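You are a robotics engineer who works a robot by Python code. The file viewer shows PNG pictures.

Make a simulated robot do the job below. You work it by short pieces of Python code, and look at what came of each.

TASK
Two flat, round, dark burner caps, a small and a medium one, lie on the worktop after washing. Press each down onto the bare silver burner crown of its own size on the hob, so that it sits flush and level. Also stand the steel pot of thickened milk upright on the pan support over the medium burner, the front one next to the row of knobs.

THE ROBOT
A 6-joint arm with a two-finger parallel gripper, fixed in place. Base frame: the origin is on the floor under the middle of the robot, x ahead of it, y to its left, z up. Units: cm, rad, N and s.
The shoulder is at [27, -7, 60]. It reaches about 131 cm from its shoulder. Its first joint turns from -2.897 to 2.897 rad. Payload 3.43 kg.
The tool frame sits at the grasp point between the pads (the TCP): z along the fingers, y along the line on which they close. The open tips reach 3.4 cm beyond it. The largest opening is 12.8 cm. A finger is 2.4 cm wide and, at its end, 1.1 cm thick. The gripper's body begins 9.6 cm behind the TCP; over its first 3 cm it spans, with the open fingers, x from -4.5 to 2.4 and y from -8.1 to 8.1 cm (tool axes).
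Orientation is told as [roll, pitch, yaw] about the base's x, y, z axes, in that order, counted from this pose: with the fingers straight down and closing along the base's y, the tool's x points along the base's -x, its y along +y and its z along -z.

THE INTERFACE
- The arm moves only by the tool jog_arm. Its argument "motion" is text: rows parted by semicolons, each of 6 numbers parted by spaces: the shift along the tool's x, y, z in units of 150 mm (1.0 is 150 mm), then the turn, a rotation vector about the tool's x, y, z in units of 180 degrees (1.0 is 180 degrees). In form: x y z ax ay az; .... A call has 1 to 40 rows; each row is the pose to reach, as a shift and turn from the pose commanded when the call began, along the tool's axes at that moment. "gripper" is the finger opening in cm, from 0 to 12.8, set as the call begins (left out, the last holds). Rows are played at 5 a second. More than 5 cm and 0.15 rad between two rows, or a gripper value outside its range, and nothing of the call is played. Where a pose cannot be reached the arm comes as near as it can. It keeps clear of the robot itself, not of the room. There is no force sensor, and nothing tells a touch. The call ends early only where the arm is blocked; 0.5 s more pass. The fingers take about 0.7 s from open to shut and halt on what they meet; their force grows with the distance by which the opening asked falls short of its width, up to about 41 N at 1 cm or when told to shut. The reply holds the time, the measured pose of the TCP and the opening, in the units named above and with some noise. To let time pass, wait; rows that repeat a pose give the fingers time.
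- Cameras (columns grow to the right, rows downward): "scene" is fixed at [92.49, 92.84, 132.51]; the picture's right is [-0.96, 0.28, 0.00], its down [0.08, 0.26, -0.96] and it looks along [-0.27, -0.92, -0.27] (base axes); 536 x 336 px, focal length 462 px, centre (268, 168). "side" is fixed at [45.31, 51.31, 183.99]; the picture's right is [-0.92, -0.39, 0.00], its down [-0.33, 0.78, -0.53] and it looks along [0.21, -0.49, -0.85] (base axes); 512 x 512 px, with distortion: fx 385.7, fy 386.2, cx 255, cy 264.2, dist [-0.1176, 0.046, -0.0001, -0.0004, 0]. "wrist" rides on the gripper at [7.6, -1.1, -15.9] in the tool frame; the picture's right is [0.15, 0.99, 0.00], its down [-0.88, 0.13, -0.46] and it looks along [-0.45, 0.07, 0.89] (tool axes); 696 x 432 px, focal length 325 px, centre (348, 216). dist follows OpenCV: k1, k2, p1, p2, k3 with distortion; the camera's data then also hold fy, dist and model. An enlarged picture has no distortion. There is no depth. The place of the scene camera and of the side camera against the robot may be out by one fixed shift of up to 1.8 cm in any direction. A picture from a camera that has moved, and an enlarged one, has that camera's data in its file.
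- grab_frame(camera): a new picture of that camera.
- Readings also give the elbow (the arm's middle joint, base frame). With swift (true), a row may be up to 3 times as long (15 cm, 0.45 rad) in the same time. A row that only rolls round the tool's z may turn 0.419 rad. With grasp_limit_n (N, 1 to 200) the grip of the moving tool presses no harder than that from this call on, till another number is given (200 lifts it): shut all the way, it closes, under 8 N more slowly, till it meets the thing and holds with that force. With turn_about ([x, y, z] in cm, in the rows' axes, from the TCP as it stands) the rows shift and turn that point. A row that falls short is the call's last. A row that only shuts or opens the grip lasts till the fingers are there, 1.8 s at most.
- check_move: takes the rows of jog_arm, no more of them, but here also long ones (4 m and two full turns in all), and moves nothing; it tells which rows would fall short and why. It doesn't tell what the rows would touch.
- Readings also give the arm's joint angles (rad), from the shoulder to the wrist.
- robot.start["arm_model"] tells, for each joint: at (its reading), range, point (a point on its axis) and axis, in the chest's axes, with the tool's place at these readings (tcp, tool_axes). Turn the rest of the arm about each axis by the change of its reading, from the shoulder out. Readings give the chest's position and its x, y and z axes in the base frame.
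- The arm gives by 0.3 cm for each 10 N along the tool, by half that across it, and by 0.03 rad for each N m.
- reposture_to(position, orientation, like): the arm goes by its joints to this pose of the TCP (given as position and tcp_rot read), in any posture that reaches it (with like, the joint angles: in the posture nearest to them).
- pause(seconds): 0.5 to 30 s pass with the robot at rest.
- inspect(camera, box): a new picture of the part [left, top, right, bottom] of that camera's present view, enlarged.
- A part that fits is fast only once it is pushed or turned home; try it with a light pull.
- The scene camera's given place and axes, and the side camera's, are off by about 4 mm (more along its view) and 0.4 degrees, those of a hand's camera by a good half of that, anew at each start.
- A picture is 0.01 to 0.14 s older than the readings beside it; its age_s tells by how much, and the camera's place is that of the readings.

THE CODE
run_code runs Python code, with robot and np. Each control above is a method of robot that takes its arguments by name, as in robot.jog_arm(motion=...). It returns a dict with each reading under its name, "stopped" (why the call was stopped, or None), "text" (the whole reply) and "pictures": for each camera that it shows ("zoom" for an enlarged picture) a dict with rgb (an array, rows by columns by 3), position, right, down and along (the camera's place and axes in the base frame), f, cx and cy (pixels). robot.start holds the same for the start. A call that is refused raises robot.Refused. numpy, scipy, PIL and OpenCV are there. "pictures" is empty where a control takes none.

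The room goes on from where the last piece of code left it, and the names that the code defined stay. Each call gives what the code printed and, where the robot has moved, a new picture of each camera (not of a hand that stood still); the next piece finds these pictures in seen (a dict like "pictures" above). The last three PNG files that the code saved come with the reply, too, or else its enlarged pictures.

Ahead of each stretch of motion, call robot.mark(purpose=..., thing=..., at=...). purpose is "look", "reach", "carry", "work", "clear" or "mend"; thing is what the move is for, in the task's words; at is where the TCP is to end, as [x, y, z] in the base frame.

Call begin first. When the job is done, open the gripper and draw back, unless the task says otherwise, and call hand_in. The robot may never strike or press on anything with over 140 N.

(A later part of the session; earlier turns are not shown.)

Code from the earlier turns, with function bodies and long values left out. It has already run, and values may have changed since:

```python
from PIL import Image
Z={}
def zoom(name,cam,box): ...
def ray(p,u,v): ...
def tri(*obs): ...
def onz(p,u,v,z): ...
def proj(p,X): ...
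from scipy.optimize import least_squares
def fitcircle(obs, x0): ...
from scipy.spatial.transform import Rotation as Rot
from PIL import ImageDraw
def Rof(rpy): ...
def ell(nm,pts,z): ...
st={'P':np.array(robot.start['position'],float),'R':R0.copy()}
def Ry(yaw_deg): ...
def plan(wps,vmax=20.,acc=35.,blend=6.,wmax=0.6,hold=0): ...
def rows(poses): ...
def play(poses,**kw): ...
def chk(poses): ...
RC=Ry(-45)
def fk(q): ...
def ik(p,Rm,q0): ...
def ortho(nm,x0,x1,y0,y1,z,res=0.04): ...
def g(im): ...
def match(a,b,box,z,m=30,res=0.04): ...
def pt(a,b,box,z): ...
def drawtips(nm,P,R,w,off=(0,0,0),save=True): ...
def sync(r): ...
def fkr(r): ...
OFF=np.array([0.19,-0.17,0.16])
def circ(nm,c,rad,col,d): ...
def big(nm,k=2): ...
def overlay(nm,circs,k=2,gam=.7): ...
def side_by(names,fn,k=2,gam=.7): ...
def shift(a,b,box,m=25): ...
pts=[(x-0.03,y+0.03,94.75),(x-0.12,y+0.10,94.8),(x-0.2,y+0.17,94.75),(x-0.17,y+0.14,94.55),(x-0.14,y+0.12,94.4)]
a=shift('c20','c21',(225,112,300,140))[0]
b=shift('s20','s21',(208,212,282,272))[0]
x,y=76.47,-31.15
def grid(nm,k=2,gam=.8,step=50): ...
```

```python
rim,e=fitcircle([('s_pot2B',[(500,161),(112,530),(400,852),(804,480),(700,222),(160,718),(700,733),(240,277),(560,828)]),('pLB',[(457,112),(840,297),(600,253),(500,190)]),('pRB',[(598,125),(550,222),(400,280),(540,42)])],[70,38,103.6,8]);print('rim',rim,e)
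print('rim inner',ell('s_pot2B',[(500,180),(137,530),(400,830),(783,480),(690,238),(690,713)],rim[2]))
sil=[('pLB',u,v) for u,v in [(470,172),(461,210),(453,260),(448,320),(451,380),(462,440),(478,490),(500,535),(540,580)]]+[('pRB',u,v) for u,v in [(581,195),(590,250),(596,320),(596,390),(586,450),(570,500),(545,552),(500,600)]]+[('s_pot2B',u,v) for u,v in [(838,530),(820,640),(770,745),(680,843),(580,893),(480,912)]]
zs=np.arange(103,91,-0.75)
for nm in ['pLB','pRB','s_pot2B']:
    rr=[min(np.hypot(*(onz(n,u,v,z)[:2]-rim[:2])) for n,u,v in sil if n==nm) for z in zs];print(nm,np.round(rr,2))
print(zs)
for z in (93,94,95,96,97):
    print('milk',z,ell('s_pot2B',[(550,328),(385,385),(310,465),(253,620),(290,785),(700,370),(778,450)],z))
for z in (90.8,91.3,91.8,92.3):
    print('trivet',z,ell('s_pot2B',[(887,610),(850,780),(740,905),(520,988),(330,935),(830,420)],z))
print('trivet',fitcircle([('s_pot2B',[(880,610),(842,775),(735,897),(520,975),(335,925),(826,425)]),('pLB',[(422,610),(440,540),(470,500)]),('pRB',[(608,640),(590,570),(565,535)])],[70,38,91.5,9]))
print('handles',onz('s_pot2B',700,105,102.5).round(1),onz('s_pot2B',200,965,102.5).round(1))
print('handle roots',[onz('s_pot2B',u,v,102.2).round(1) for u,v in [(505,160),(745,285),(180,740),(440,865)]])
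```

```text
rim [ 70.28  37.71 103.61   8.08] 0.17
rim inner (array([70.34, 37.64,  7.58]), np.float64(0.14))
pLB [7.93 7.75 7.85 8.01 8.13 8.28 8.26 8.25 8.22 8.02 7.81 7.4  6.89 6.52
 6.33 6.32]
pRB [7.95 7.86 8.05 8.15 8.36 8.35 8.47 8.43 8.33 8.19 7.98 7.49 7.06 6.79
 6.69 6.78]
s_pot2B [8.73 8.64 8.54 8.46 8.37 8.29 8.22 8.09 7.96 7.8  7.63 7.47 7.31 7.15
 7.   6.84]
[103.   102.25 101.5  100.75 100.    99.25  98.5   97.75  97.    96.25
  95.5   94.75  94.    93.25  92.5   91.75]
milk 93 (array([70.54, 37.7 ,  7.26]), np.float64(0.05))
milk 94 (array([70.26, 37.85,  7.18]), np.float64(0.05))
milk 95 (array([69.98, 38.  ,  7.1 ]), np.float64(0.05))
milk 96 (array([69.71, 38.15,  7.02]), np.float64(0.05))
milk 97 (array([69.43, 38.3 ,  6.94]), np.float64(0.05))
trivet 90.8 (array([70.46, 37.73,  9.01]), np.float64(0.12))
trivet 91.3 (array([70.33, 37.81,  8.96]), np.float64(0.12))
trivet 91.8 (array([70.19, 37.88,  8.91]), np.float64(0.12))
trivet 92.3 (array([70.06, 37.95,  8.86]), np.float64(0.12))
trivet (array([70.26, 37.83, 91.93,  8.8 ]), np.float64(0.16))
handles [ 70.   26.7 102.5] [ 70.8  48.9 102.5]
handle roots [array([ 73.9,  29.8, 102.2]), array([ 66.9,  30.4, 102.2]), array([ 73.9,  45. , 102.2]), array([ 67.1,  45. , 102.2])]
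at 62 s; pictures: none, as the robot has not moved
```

```python
RP=Rot.from_euler('y',0.05).as_matrix()@Ry(-90)
robot.mark(purpose='clear',thing='medium burner cap',at=[76.6,-31.3,98.7])
r=play(plan([((76.47,-31.15,98.5),RC)],vmax=10,acc=35))
G=np.array([62.1,38.05,100.75])
ps=plan([((75.5,-26,104),RC,4),((66,20,112),Ry(-80),10),(G+[0.5,0,11],RP,4),(G,RP)],acc=30,vmax=21)
print(len(ps),np.array([p for p,_ in ps]).round(1).tolist())
robot.mark(purpose='reach',thing='steel pot of thickened milk',at=G.round(1).tolist())
r=play(ps,gripper=4.2)
zoom('w24','wrist',[200,60,500,300])
zoom('c24','scene',[290,180,420,310])
zoom('s24','side',[150,320,270,440])
```

```text
cmd [ 76.47 -31.15  98.5 ] [ 0.     0.    -0.785] | got [76.67, -31.46, 98.77] [0.002, 0.0, -0.785] w 0.02 t 63.7 stopped None
24 [[76.4, -30.8, 98.9], [76.2, -29.6, 100.1], [75.8, -27.7, 102.1], [75.2, -24.4, 104.0], [74.4, -20.6, 104.9], [73.6, -16.6, 105.6], [72.8, -12.7, 106.3], [71.9, -8.8, 107.0], [71.1, -4.9, 107.7], [70.3, -0.9, 108.4], [69.5, 3.0, 109.0], [68.7, 6.9, 109.7], [67.9, 10.8, 110.4], [67.1, 14.8, 111.0], [66.3, 18.7, 111.4], [65.5, 22.7, 111.7], [64.7, 26.7, 111.9], [64.0, 30.7, 111.9], [63.2, 34.7, 111.8], [62.6, 37.8, 109.6], [62.3, 38.0, 105.8], [62.2, 38.0, 103.0], [62.1, 38.0, 101.3], [62.1, 38.0, 100.8]]
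cmd [ 62.1   38.05 100.75] [-0.05   0.    -1.571] | got [62.14, 37.75, 100.76] [-0.05, -0.005, -1.566] w 4.16 t 69.7 stopped None
w24 (432, 696, 3) {'position': array([ 61.66,  45.41, 116.78]), 'right': array([ 0.9876,  0.1492, -0.049 ]), 'down': array([ 0.1551, -0.8777,  0.4534]), 'along': array([ 0.0246, -0.4554, -0.8899]), 'f': 585.3, 'cx': 344.4, 'cy': 280.8, 'age_s': 0.026}
c24 (336, 536, 3) {'position': array([ 92.49,  92.84, 132.51]), 'right': array([-0.9585,  0.285 ,  0.    ]), 'down': array([ 0.0781,  0.2626, -0.9617]), 'along': array([-0.2741, -0.9218, -0.274 ]), 'f': 1193.0, 'cx': 43.1, 'cy': -31.0, 'age_s': 0.046}
s24 (512, 512, 3) {'position': array([ 45.31,  51.31, 183.99]), 'right': array([-0.9199, -0.3921,  0.    ]), 'down': array([-0.3329,  0.7811, -0.5282]), 'along': array([ 0.2071, -0.4859, -0.8491]), 'f': 1575.7, 'cx': 445.8, 'cy': -228.3, 'age_s': 0.036}
at 70 s; pictures: scene, wrist, side, w24.png, c24.png, s24.png
```

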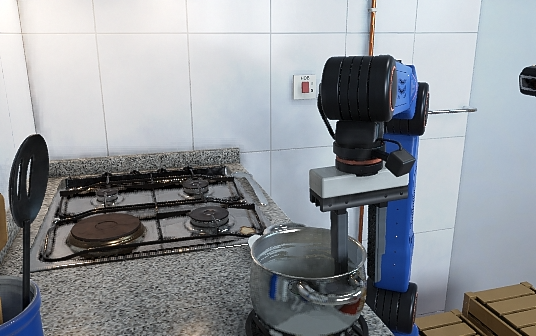

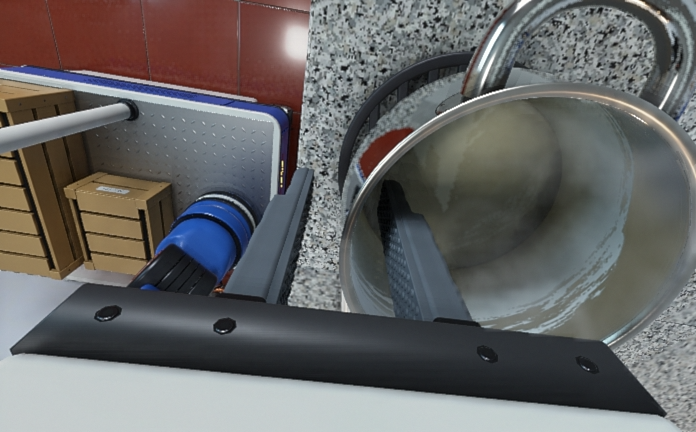

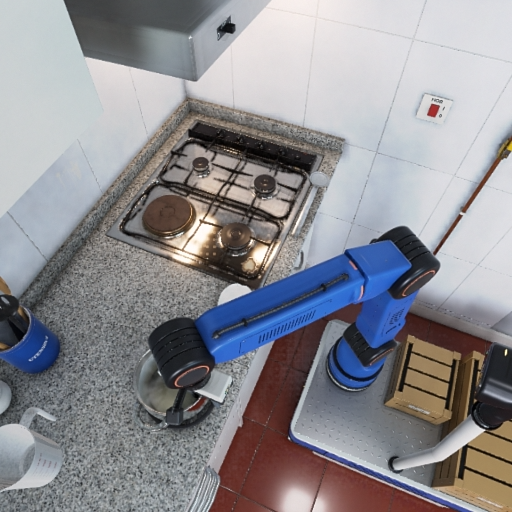

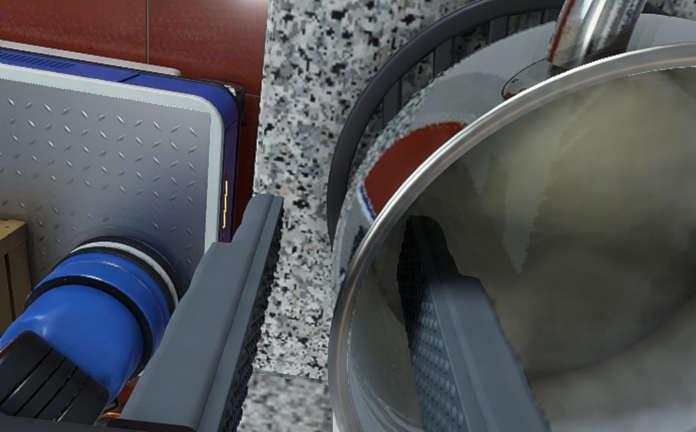

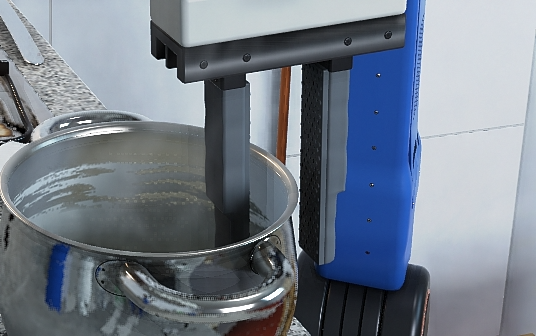

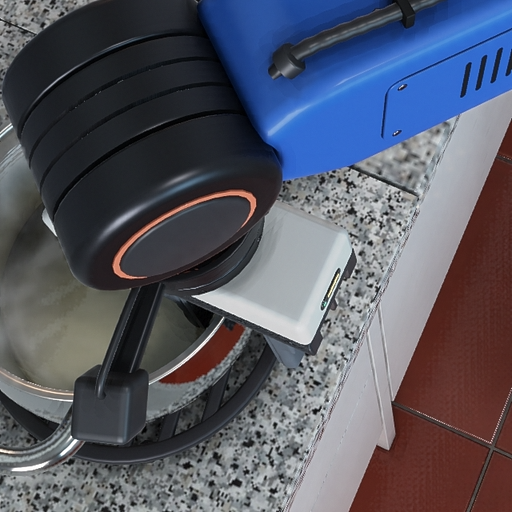

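```python
Z['W24']=seen['wrist']
rimpts=[(340,265),(362,190),(420,127),(490,93),(570,84),(640,98),(690,135),(660,305),(350,308)]
for z in (103.0,103.2,103.4): print(z,ell('W24',rimpts,z))
Pn=np.array(r['position']);Rn=Rof(r['tcp_rot'])
n=big('c24');drawtips(n,Pn,Rn,r['grip_width'],OFF)
```

```text
103.0 (array([70.47, 37.02,  8.54]), np.float64(0.12))
103.2 (array([70.34, 37.14,  8.41]), np.float64(0.12))
103.4 (array([70.21, 37.26,  8.29]), np.float64(0.12))
at 70 s; pictures: c24B.png
```

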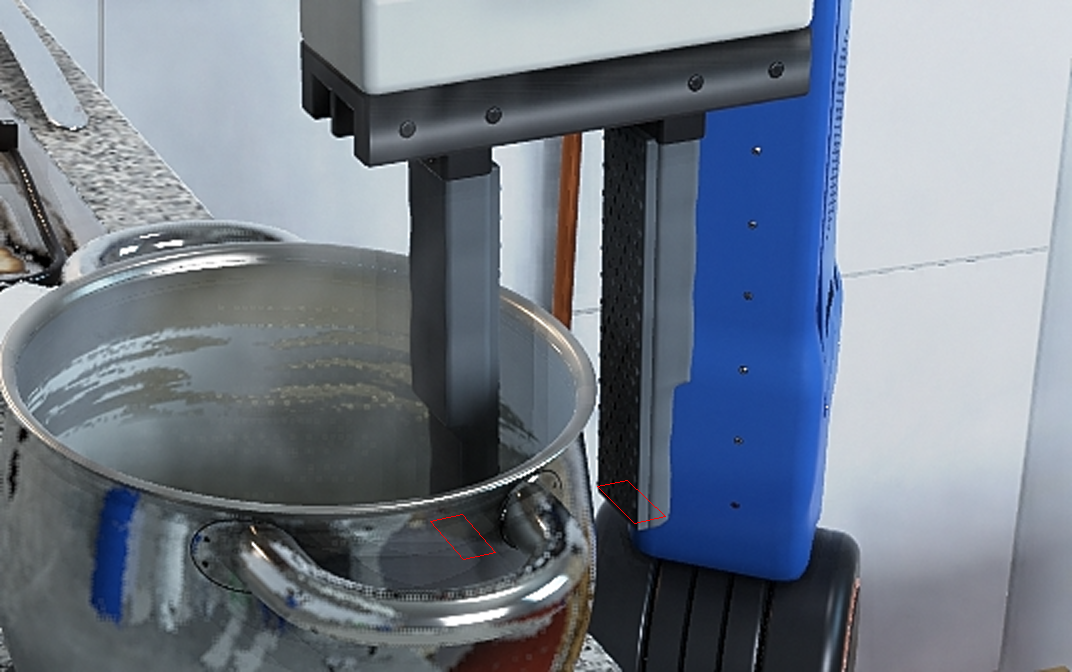

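```python
r=play([(st['P'],RP)]*4,gripper=0)
Z['W25']=robot.grab_frame(camera='wrist')['pictures']['wrist']
zoom('c25','scene',[230,195,400,336])
print(r['grip_width'])
if r['grip_width']<2:
    robot.mark(purpose='carry',thing='steel pot of thickened milk',at=[68.7,-31.3,102.8])
    r=play(plan([(G+[0,0,3.5],RP)],vmax=4,acc=8))
    zoom('c26','scene',[230,195,400,336])
    side_by(['c25','c26'],'cmp.png')
```

```text
cmd [ 62.1   38.05 100.75] [-0.05   0.    -1.571] | got [62.17, 37.76, 100.74] [-0.051, -0.006, -1.567] w 0.67 t 71.0 stopped None
c25 (336, 536, 3) {'position': array([ 92.49,  92.84, 132.51]), 'right': array([-0.9585,  0.285 ,  0.    ]), 'down': array([ 0.0781,  0.2626, -0.9617]), 'along': array([-0.2741, -0.9218, -0.274 ]), 'f': 1099.9, 'cx': 156.0, 'cy': -64.3, 'age_s': 0.026}
0.67
cmd [ 62.1   38.05 104.25] [-0.05   0.    -1.571] | got [62.25, 37.77, 104.33] [-0.061, 0.002, -1.569] w 0.68 t 73.1 stopped None
c26 (336, 536, 3) {'position': array([ 92.49,  92.84, 132.51]), 'right': array([-0.9585,  0.285 ,  0.    ]), 'down': array([ 0.0781,  0.2626, -0.9617]), 'along': array([-0.2741, -0.9218, -0.274 ]), 'f': 1099.9, 'cx': 156.0, 'cy': -64.3, 'age_s': 0.038}
at 73 s; pictures: scene, wrist, side, c25.png, c26.png, cmp.png
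```

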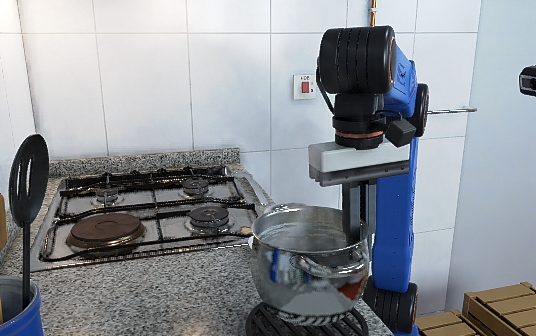

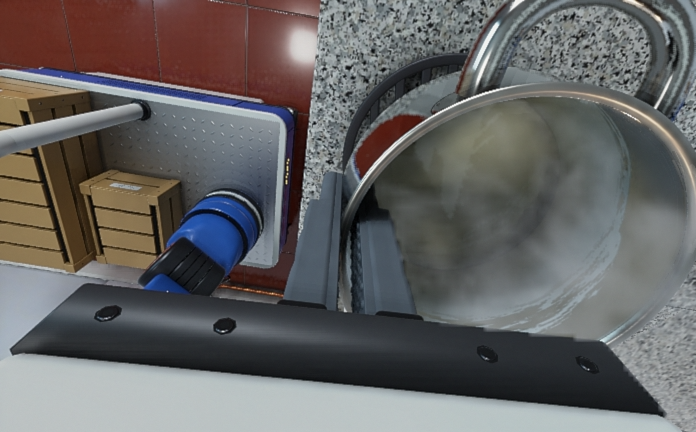

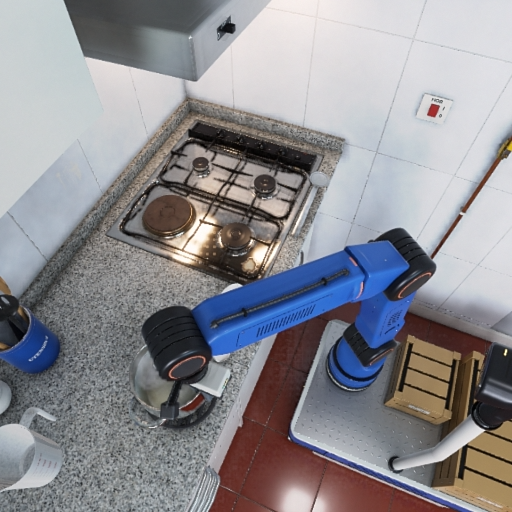

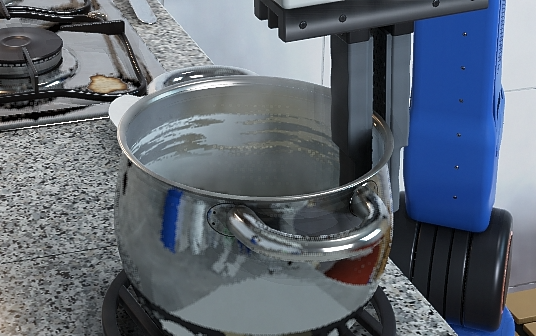

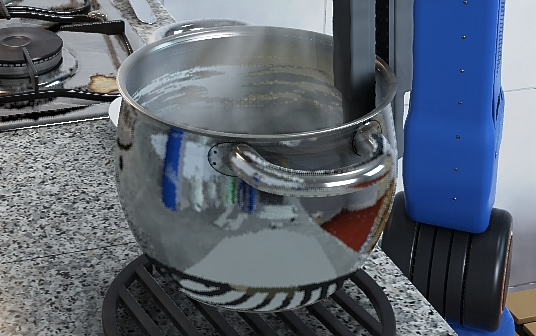

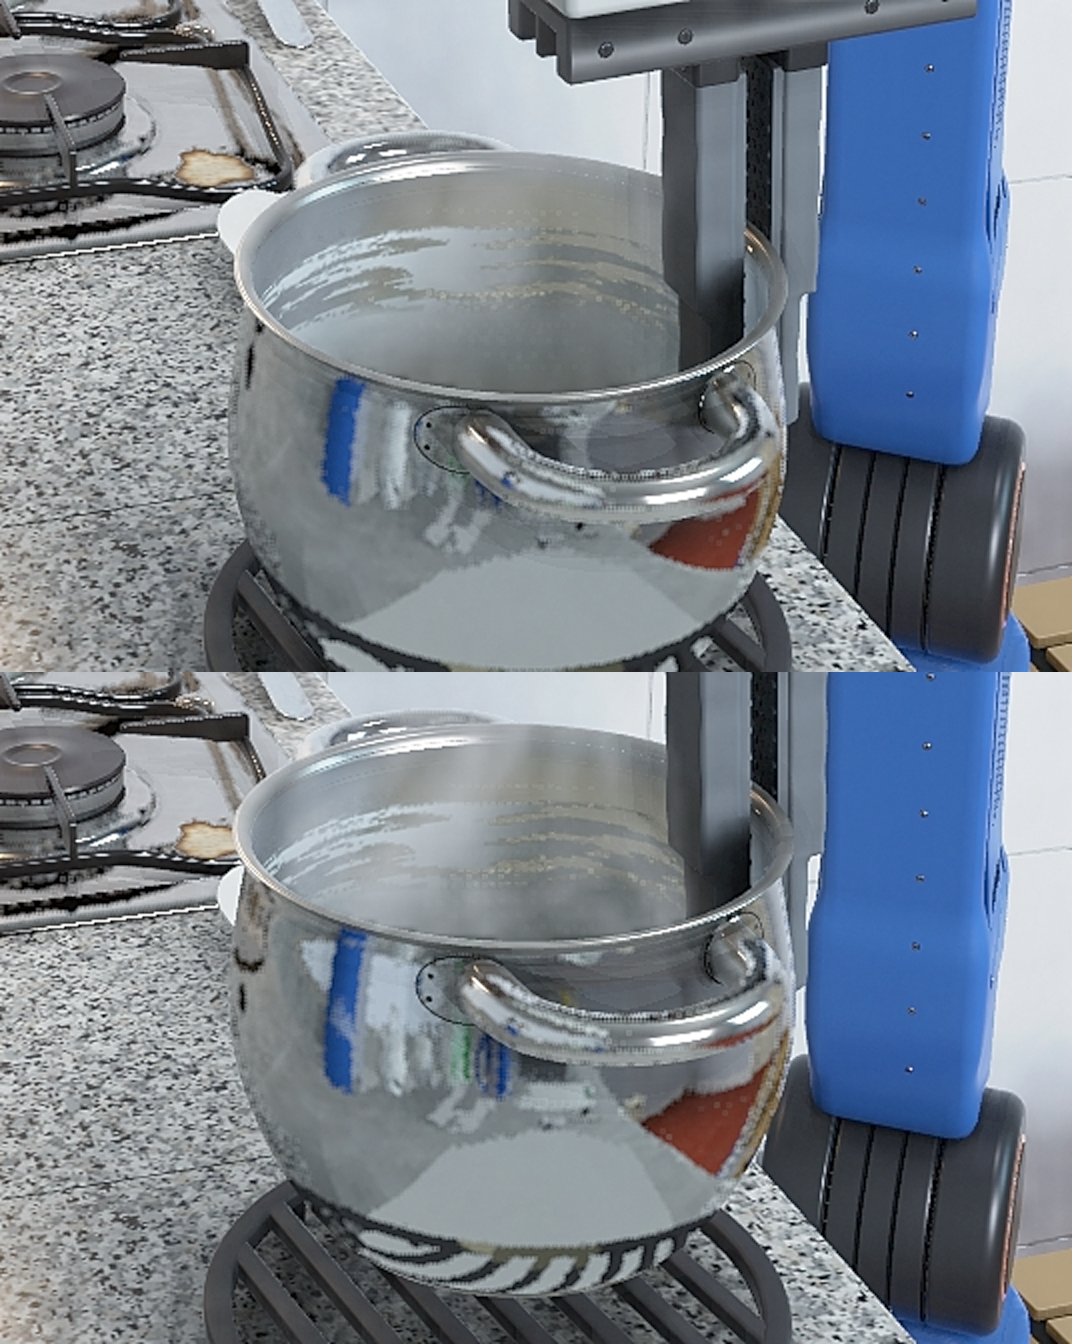

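```python
RP2=Rot.from_euler('y',0.04).as_matrix()@Ry(-90)
T=np.array([68.55,-31.15,104.3])
ps=plan([(G+[0,-1,7],RP2,3),(T+[0,1,3.4],RP2,3),(T,RP2)],vmax=16,acc=16)
print(len(ps))
r=play(ps)
zoom('c27','scene',[140,115,270,215])
zoom('s27','side',[220,115,320,215])
```

```text
28
cmd [ 68.55 -31.15 104.3 ] [-0.04   0.    -1.571] | got [68.72, -31.28, 104.54] [-0.04, -0.001, -1.568] w 0.68 t 79.7 stopped None
c27 (336, 536, 3) {'position': array([ 92.49,  92.84, 132.51]), 'right': array([-0.9585,  0.285 ,  0.    ]), 'down': array([ 0.0781,  0.2626, -0.9617]), 'along': array([-0.2741, -0.9218, -0.274 ]), 'f': 1550.9, 'cx': 479.7, 'cy': 178.1, 'age_s': 0.04}
s27 (512, 512, 3) {'position': array([ 45.31,  51.31, 183.99]), 'right': array([-0.9199, -0.3921,  0.    ]), 'down': array([-0.3329,  0.7811, -0.5282]), 'along': array([ 0.2071, -0.4859, -0.8491]), 'f': 1921.0, 'cx': 179.1, 'cy': 757.2, 'age_s': 0.031}
at 80 s; pictures: scene, wrist, side, c27.png, s27.png
```

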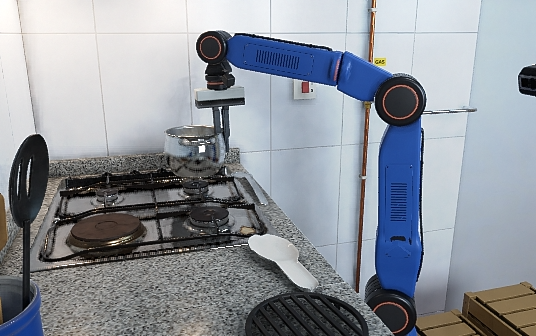

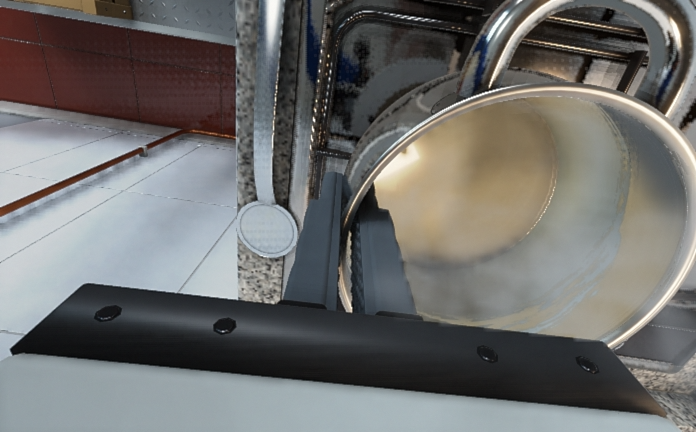

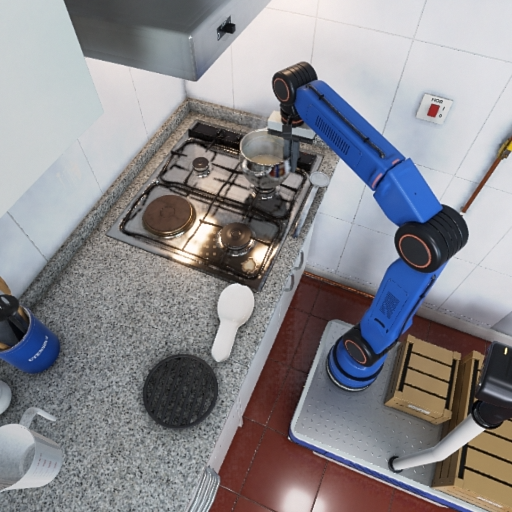

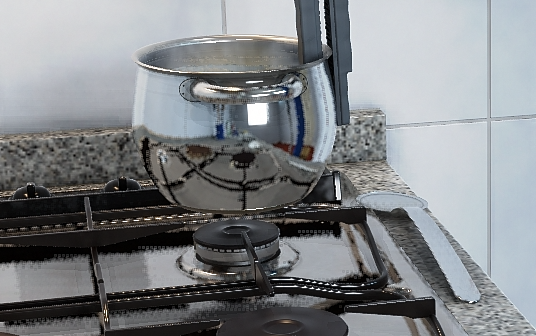

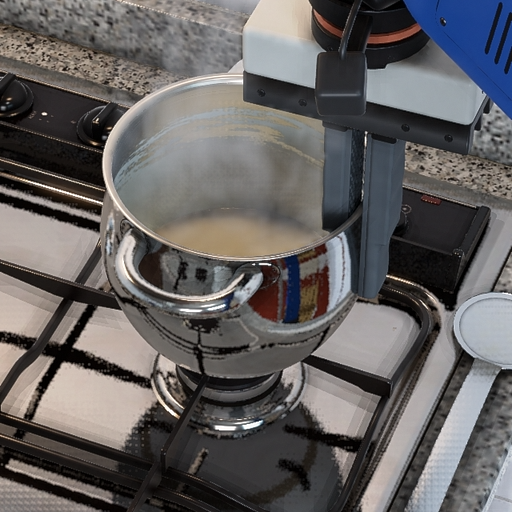

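```python
zoom('c28','scene',[155,118,245,205])
rp=[('s27',[(102,165),(215,74),(225,261),(140,96),(130,220),(300,253),(170,250)]),('c27',[(134,57),(230,35),(230,77),(170,41),(170,72),(300,68),(280,37),(331,52)])]
print(fitcircle(rp,[77,-31,107,8]))
def fit_tilt(obs,x0):
    def res(x):
        n=np.array([x[3],x[4],1.]);n/=np.linalg.norm(n);o_=[]
        for p,pts in obs:
            pp=Z[p]
            t=np.linspace(0,2*np.pi,2000);u=np.cross([0,1,0],n);u/=np.linalg.norm(u);v=np.cross(n,u)
            c=proj(pp,x[:3]+8.08*(np.outer(np.cos(t),u)+np.outer(np.sin(t),v)))
            for q in pts:
                i=np.argmin(np.hypot(*(c-q).T));tg=c[(i+1)%1999]-c[i-1];tg/=np.linalg.norm(tg);dq=np.array(q)-c[i]
                o_.append(dq[0]*tg[1]-dq[1]*tg[0])
        return o_
    s=least_squares(res,x0,diff_step=None,x_scale=[1,1,1,.1,.1]);return s.x.round(3),np.abs(s.fun).max().round(1)
ft=fit_tilt(rp,[76.8,-30.8,107.5,0,0]);print(ft)
c=ft[0][:3]
C=[(c,8.08,(0,255,0)),(c-[0,0,11.6],5.5,(255,0,0)),(c-[0,0,10.6],6.3,(255,255,0)),((76.78,-30.72,93.96),5.5,(0,255,255))]
overlay('c28',C);overlay('s27',C)
```

```text
c28 (336, 536, 3) {'position': array([ 92.49,  92.84, 132.51]), 'right': array([-0.9585,  0.285 ,  0.    ]), 'down': array([ 0.0781,  0.2626, -0.9617]), 'along': array([-0.2741, -0.9218, -0.274 ]), 'f': 1782.6, 'cx': 530.6, 'cy': 193.1, 'age_s': 0.04}
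(array([ 76.47, -30.97, 107.81,   8.12]), np.float64(0.68))
(array([ 7.6495e+01, -3.1031e+01,  1.0776e+02,  0.0000e+00,  2.0000e-03]), np.float64(2.6))
at 80 s; pictures: c28.png, c28B.png, s27B.png
```

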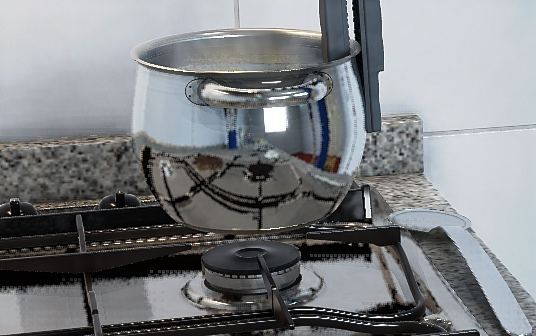

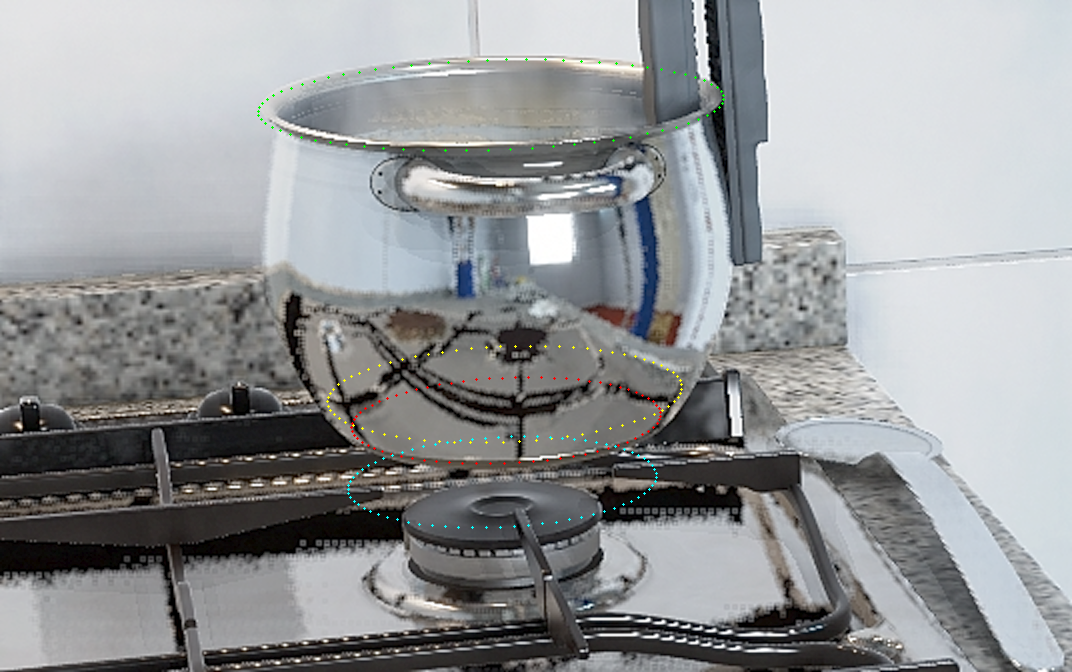

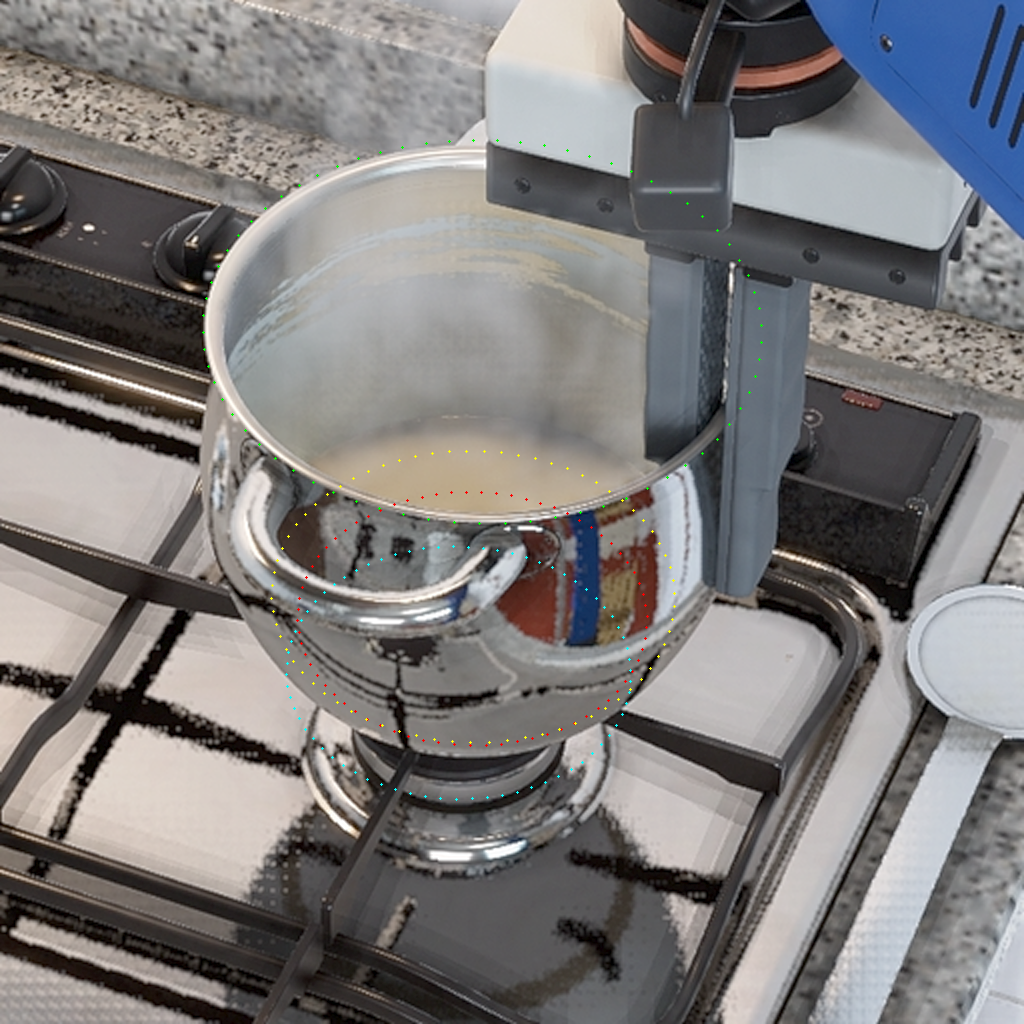

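```python
x,y=T[0]+0.25,T[1]+0.17
zs=[104.1,103.7,103.2,102.75,102.4,102.15,101.95,101.85]
pts=[(T[0]+0.25*min(1,(i+1)/3),T[1]+0.17*min(1,(i+1)/3),z) for i,z in enumerate(zs)]
r=play([(np.array(p),RP2) for p in pts])
zoom('c29','scene',[155,118,245,205]);zoom('s29','side',[220,115,320,215])
a=shift('c28','c29',(128,40,200,85),m=38);print(a)
print('rim drop cm',a[0][1]/1782.6*124/0.97)
side_by(['c28','c29'],'cmp.png')
```

```text
cmd [ 68.8  -30.98 101.85] [-0.04   0.    -1.571] | got [68.84, -31.14, 102.56] [-0.032, -0.004, -1.568] w 0.68 t 81.5 stopped None
c29 (336, 536, 3) {'position': array([ 92.49,  92.84, 132.51]), 'right': array([-0.9585,  0.285 ,  0.    ]), 'down': array([ 0.0781,  0.2626, -0.9617]), 'along': array([-0.2741, -0.9218, -0.274 ]), 'f': 1782.6, 'cx': 530.6, 'cy': 193.1, 'age_s': 0.036}
s29 (512, 512, 3) {'position': array([ 45.31,  51.31, 183.99]), 'right': array([-0.9199, -0.3921,  0.    ]), 'down': array([-0.3329,  0.7811, -0.5282]), 'along': array([ 0.2071, -0.4859, -0.8491]), 'f': 1921.0, 'cx': 179.1, 'cy': 757.2, 'age_s': 0.027}
(array([-0.55, 27.86], dtype=float32), 0.91)
rim drop cm 1.9979157
at 82 s; pictures: scene, wrist, side, c29.png, s29.png, cmp.png
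```

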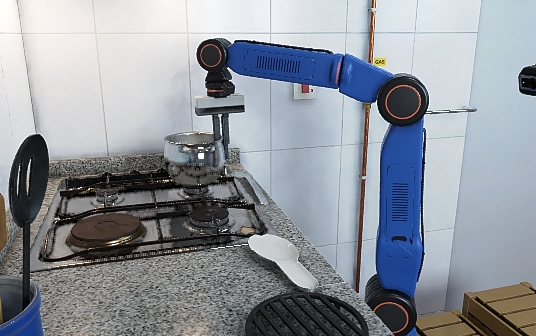

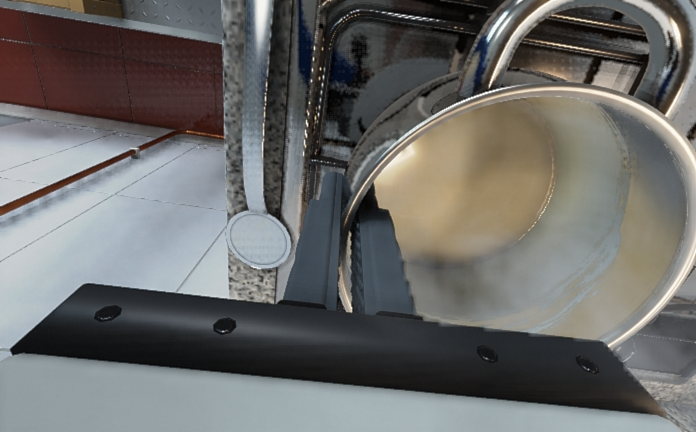

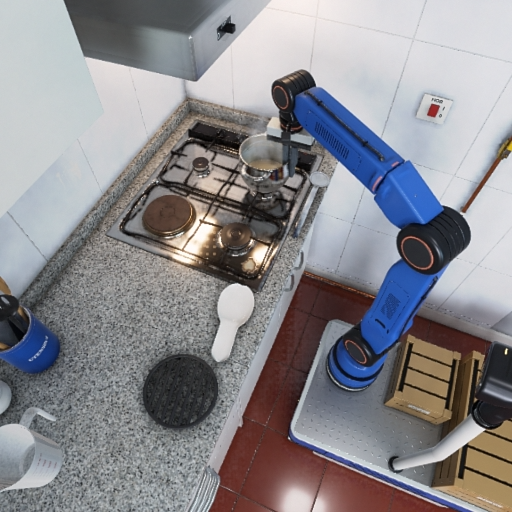

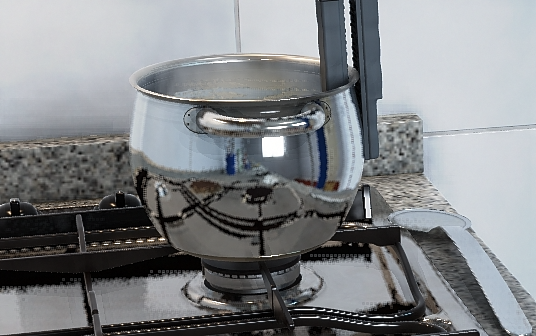

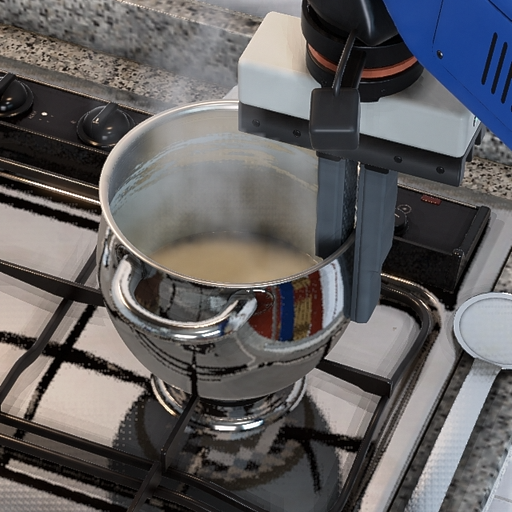

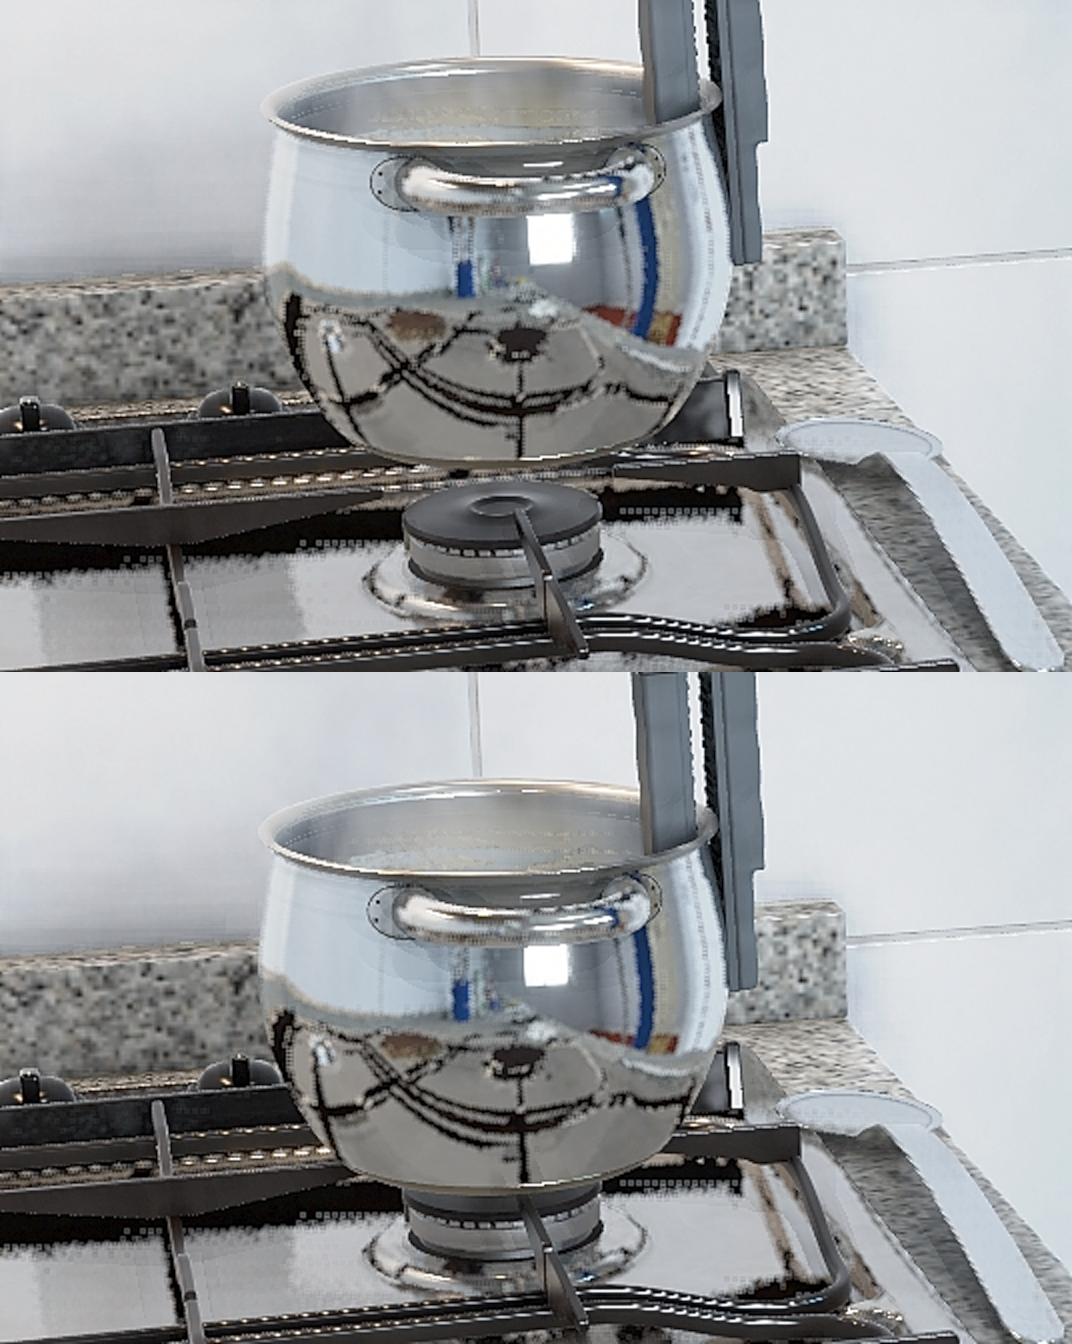

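```python
robot.mark(purpose='clear',thing='steel pot of thickened milk',at=[58,-29,115])
p=st['P'].copy()
first=[(p+[0,0,dz],RP2) for dz in (0.25,0.35,0.35,0.4)]
keep=dict(st);st['P']=first[-1][0]
ps=plan([(p+[0.2,0,11.5],RP2,3),((58,-29,115),RP2)],vmax=16,acc=25)
st.update(keep)
r=play(first+ps,gripper=4.5)
zoom('c30','scene',[155,118,245,205]);zoom('s30','side',[175,115,320,230]);zoom('c31','scene',[78,172,138,210])
```

```text
cmd [ 58. -29. 115.] [-0.04   0.    -1.571] | got [58.18, -29.23, 115.21] [-0.041, -0.005, -1.571] w 4.49 t 84.7 stopped None
c30 (336, 536, 3) {'position': array([ 92.49,  92.84, 132.51]), 'right': array([-0.9585,  0.285 ,  0.    ]), 'down': array([ 0.0781,  0.2626, -0.9617]), 'along': array([-0.2741, -0.9218, -0.274 ]), 'f': 1782.6, 'cx': 530.6, 'cy': 193.1, 'age_s': 0.029}
s30 (512, 512, 3) {'position': array([ 45.31,  51.31, 183.99]), 'right': array([-0.9199, -0.3921,  0.    ]), 'down': array([-0.3329,  0.7811, -0.5282]), 'along': array([ 0.2071, -0.4859, -0.8491]), 'f': 1333.2, 'cx': 282.3, 'cy': 578.1, 'age_s': 0.053}
c31 (336, 536, 3) {'position': array([ 92.49,  92.84, 132.51]), 'right': array([-0.9585,  0.285 ,  0.    ]), 'down': array([ 0.0781,  0.2626, -0.9617]), 'along': array([-0.2741, -0.9218, -0.274 ]), 'f': 4081.3, 'cx': 1682.7, 'cy': -35.4, 'age_s': 0.029}
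at 85 s; pictures: scene, wrist, side, c30.png, s30.png, c31.png
```

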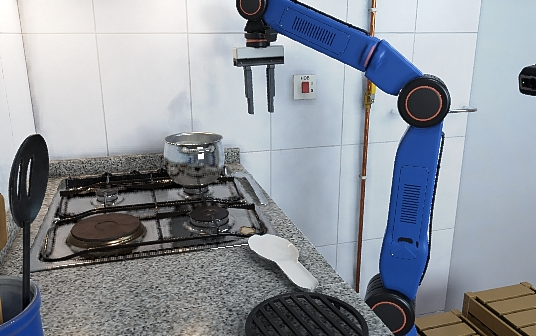

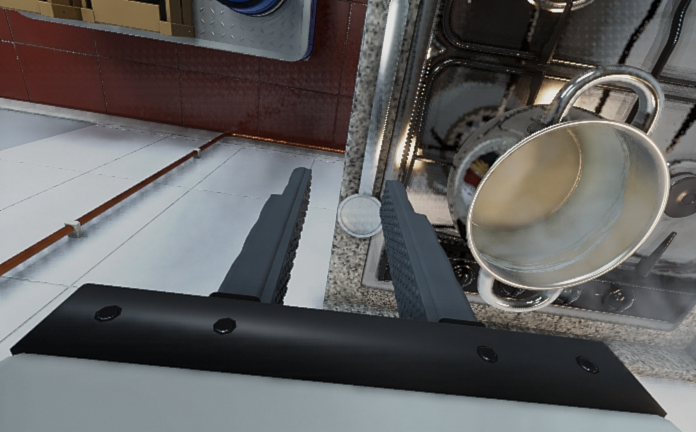

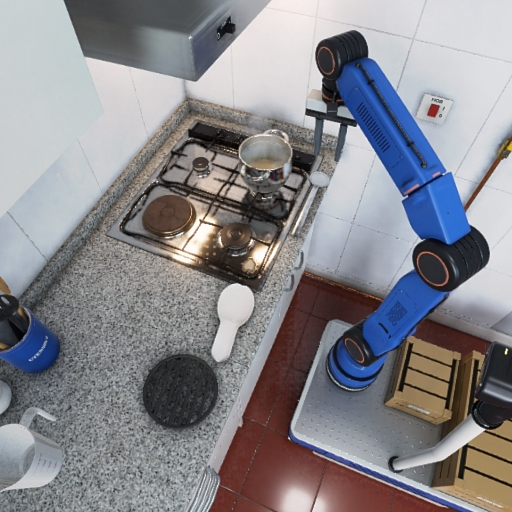

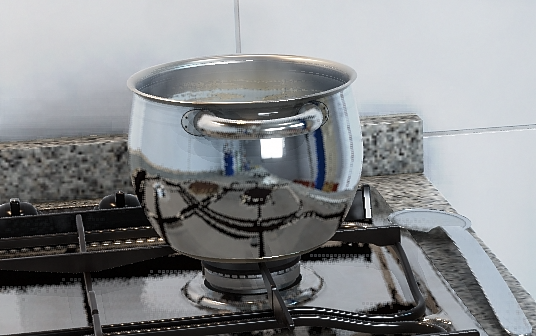

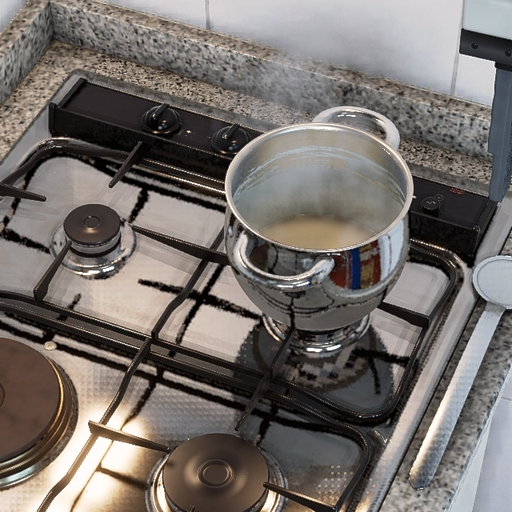

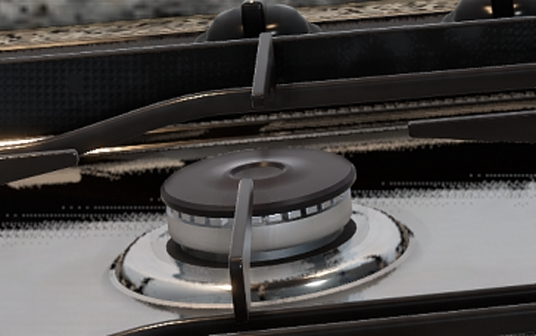

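```python
print(fit_tilt([('s30',[(225,187),(318,123),(413,187),(318,253),(255,141),(382,140),(255,235),(382,235)]),('c30',[(127,84),(357,76),(240,54),(240,106),(170,61),(170,101),(310,58),(310,99)])],[76.8,-30.8,105.7,0,0]))
zoom('c32','scene',[166,168,226,206])
side_by(['c23','c32'],'cmp.png')
```

```text
(array([ 7.68610e+01, -3.05590e+01,  1.05919e+02,  8.00000e-03,
        3.00000e-03]), np.float64(2.8))
c32 (336, 536, 3) {'position': array([ 92.49,  92.84, 132.51]), 'right': array([-0.9585,  0.285 ,  0.    ]), 'down': array([ 0.0781,  0.2626, -0.9617]), 'along': array([-0.2741, -0.9218, -0.274 ]), 'f': 4081.3, 'cx': 904.6, 'cy': 0.0, 'age_s': 0.029}
at 85 s; pictures: c32.png, cmp.png
```

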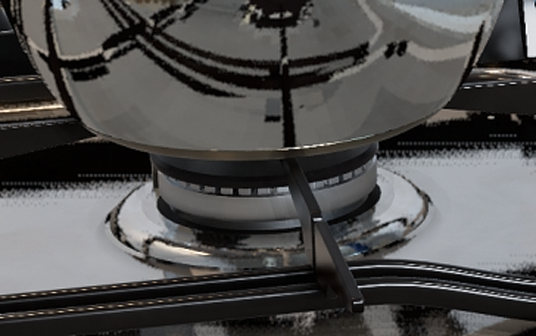

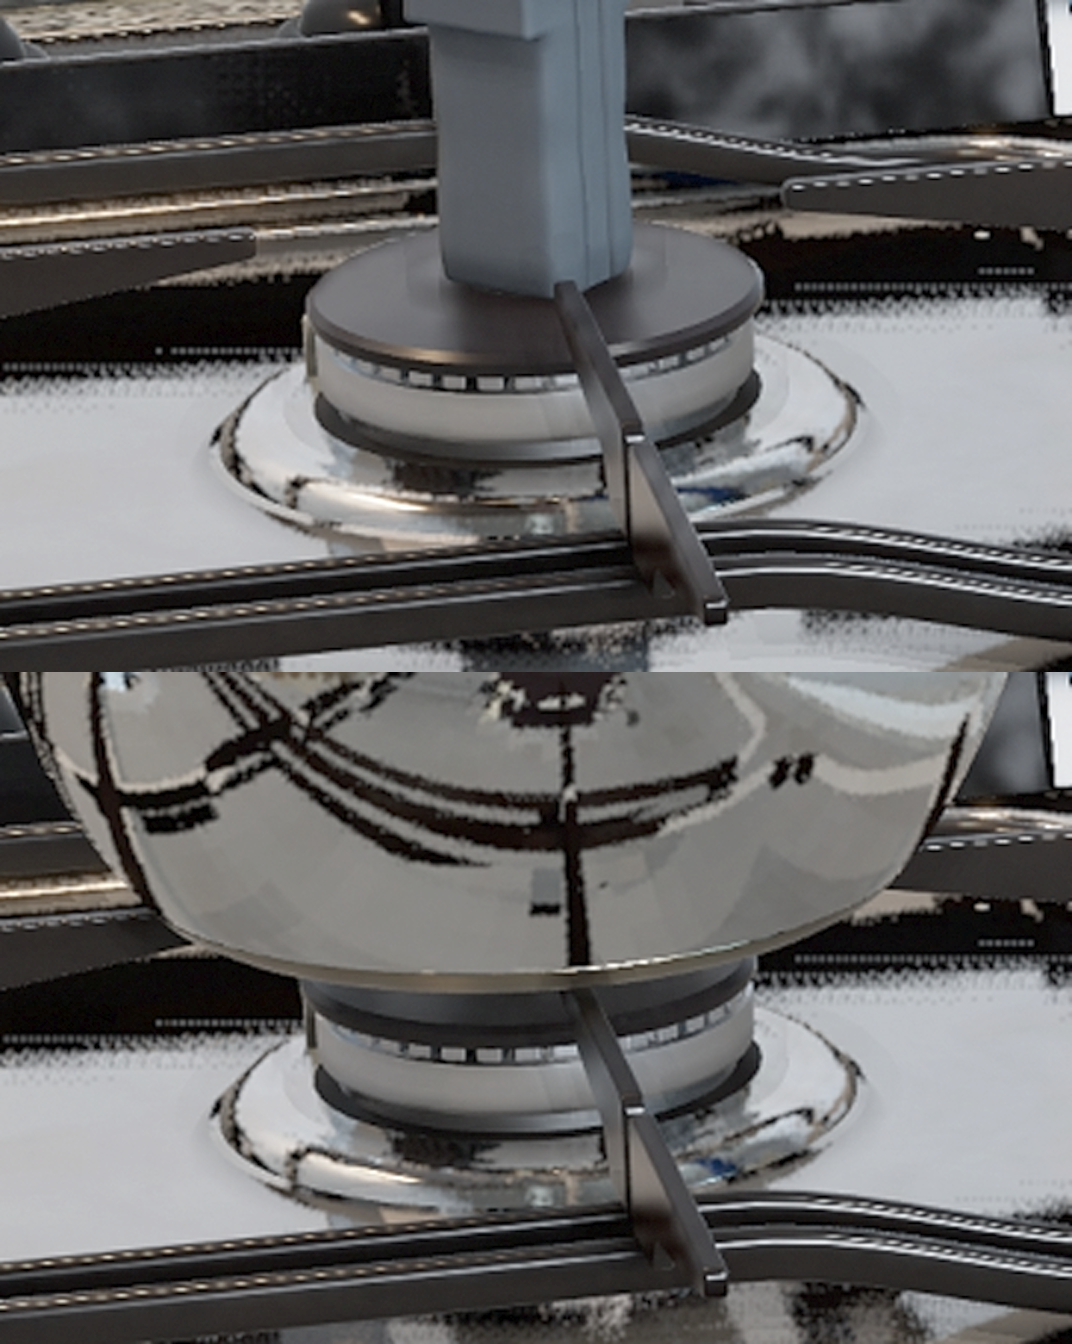

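Request:
hand_in()

```text
Handed in.
```

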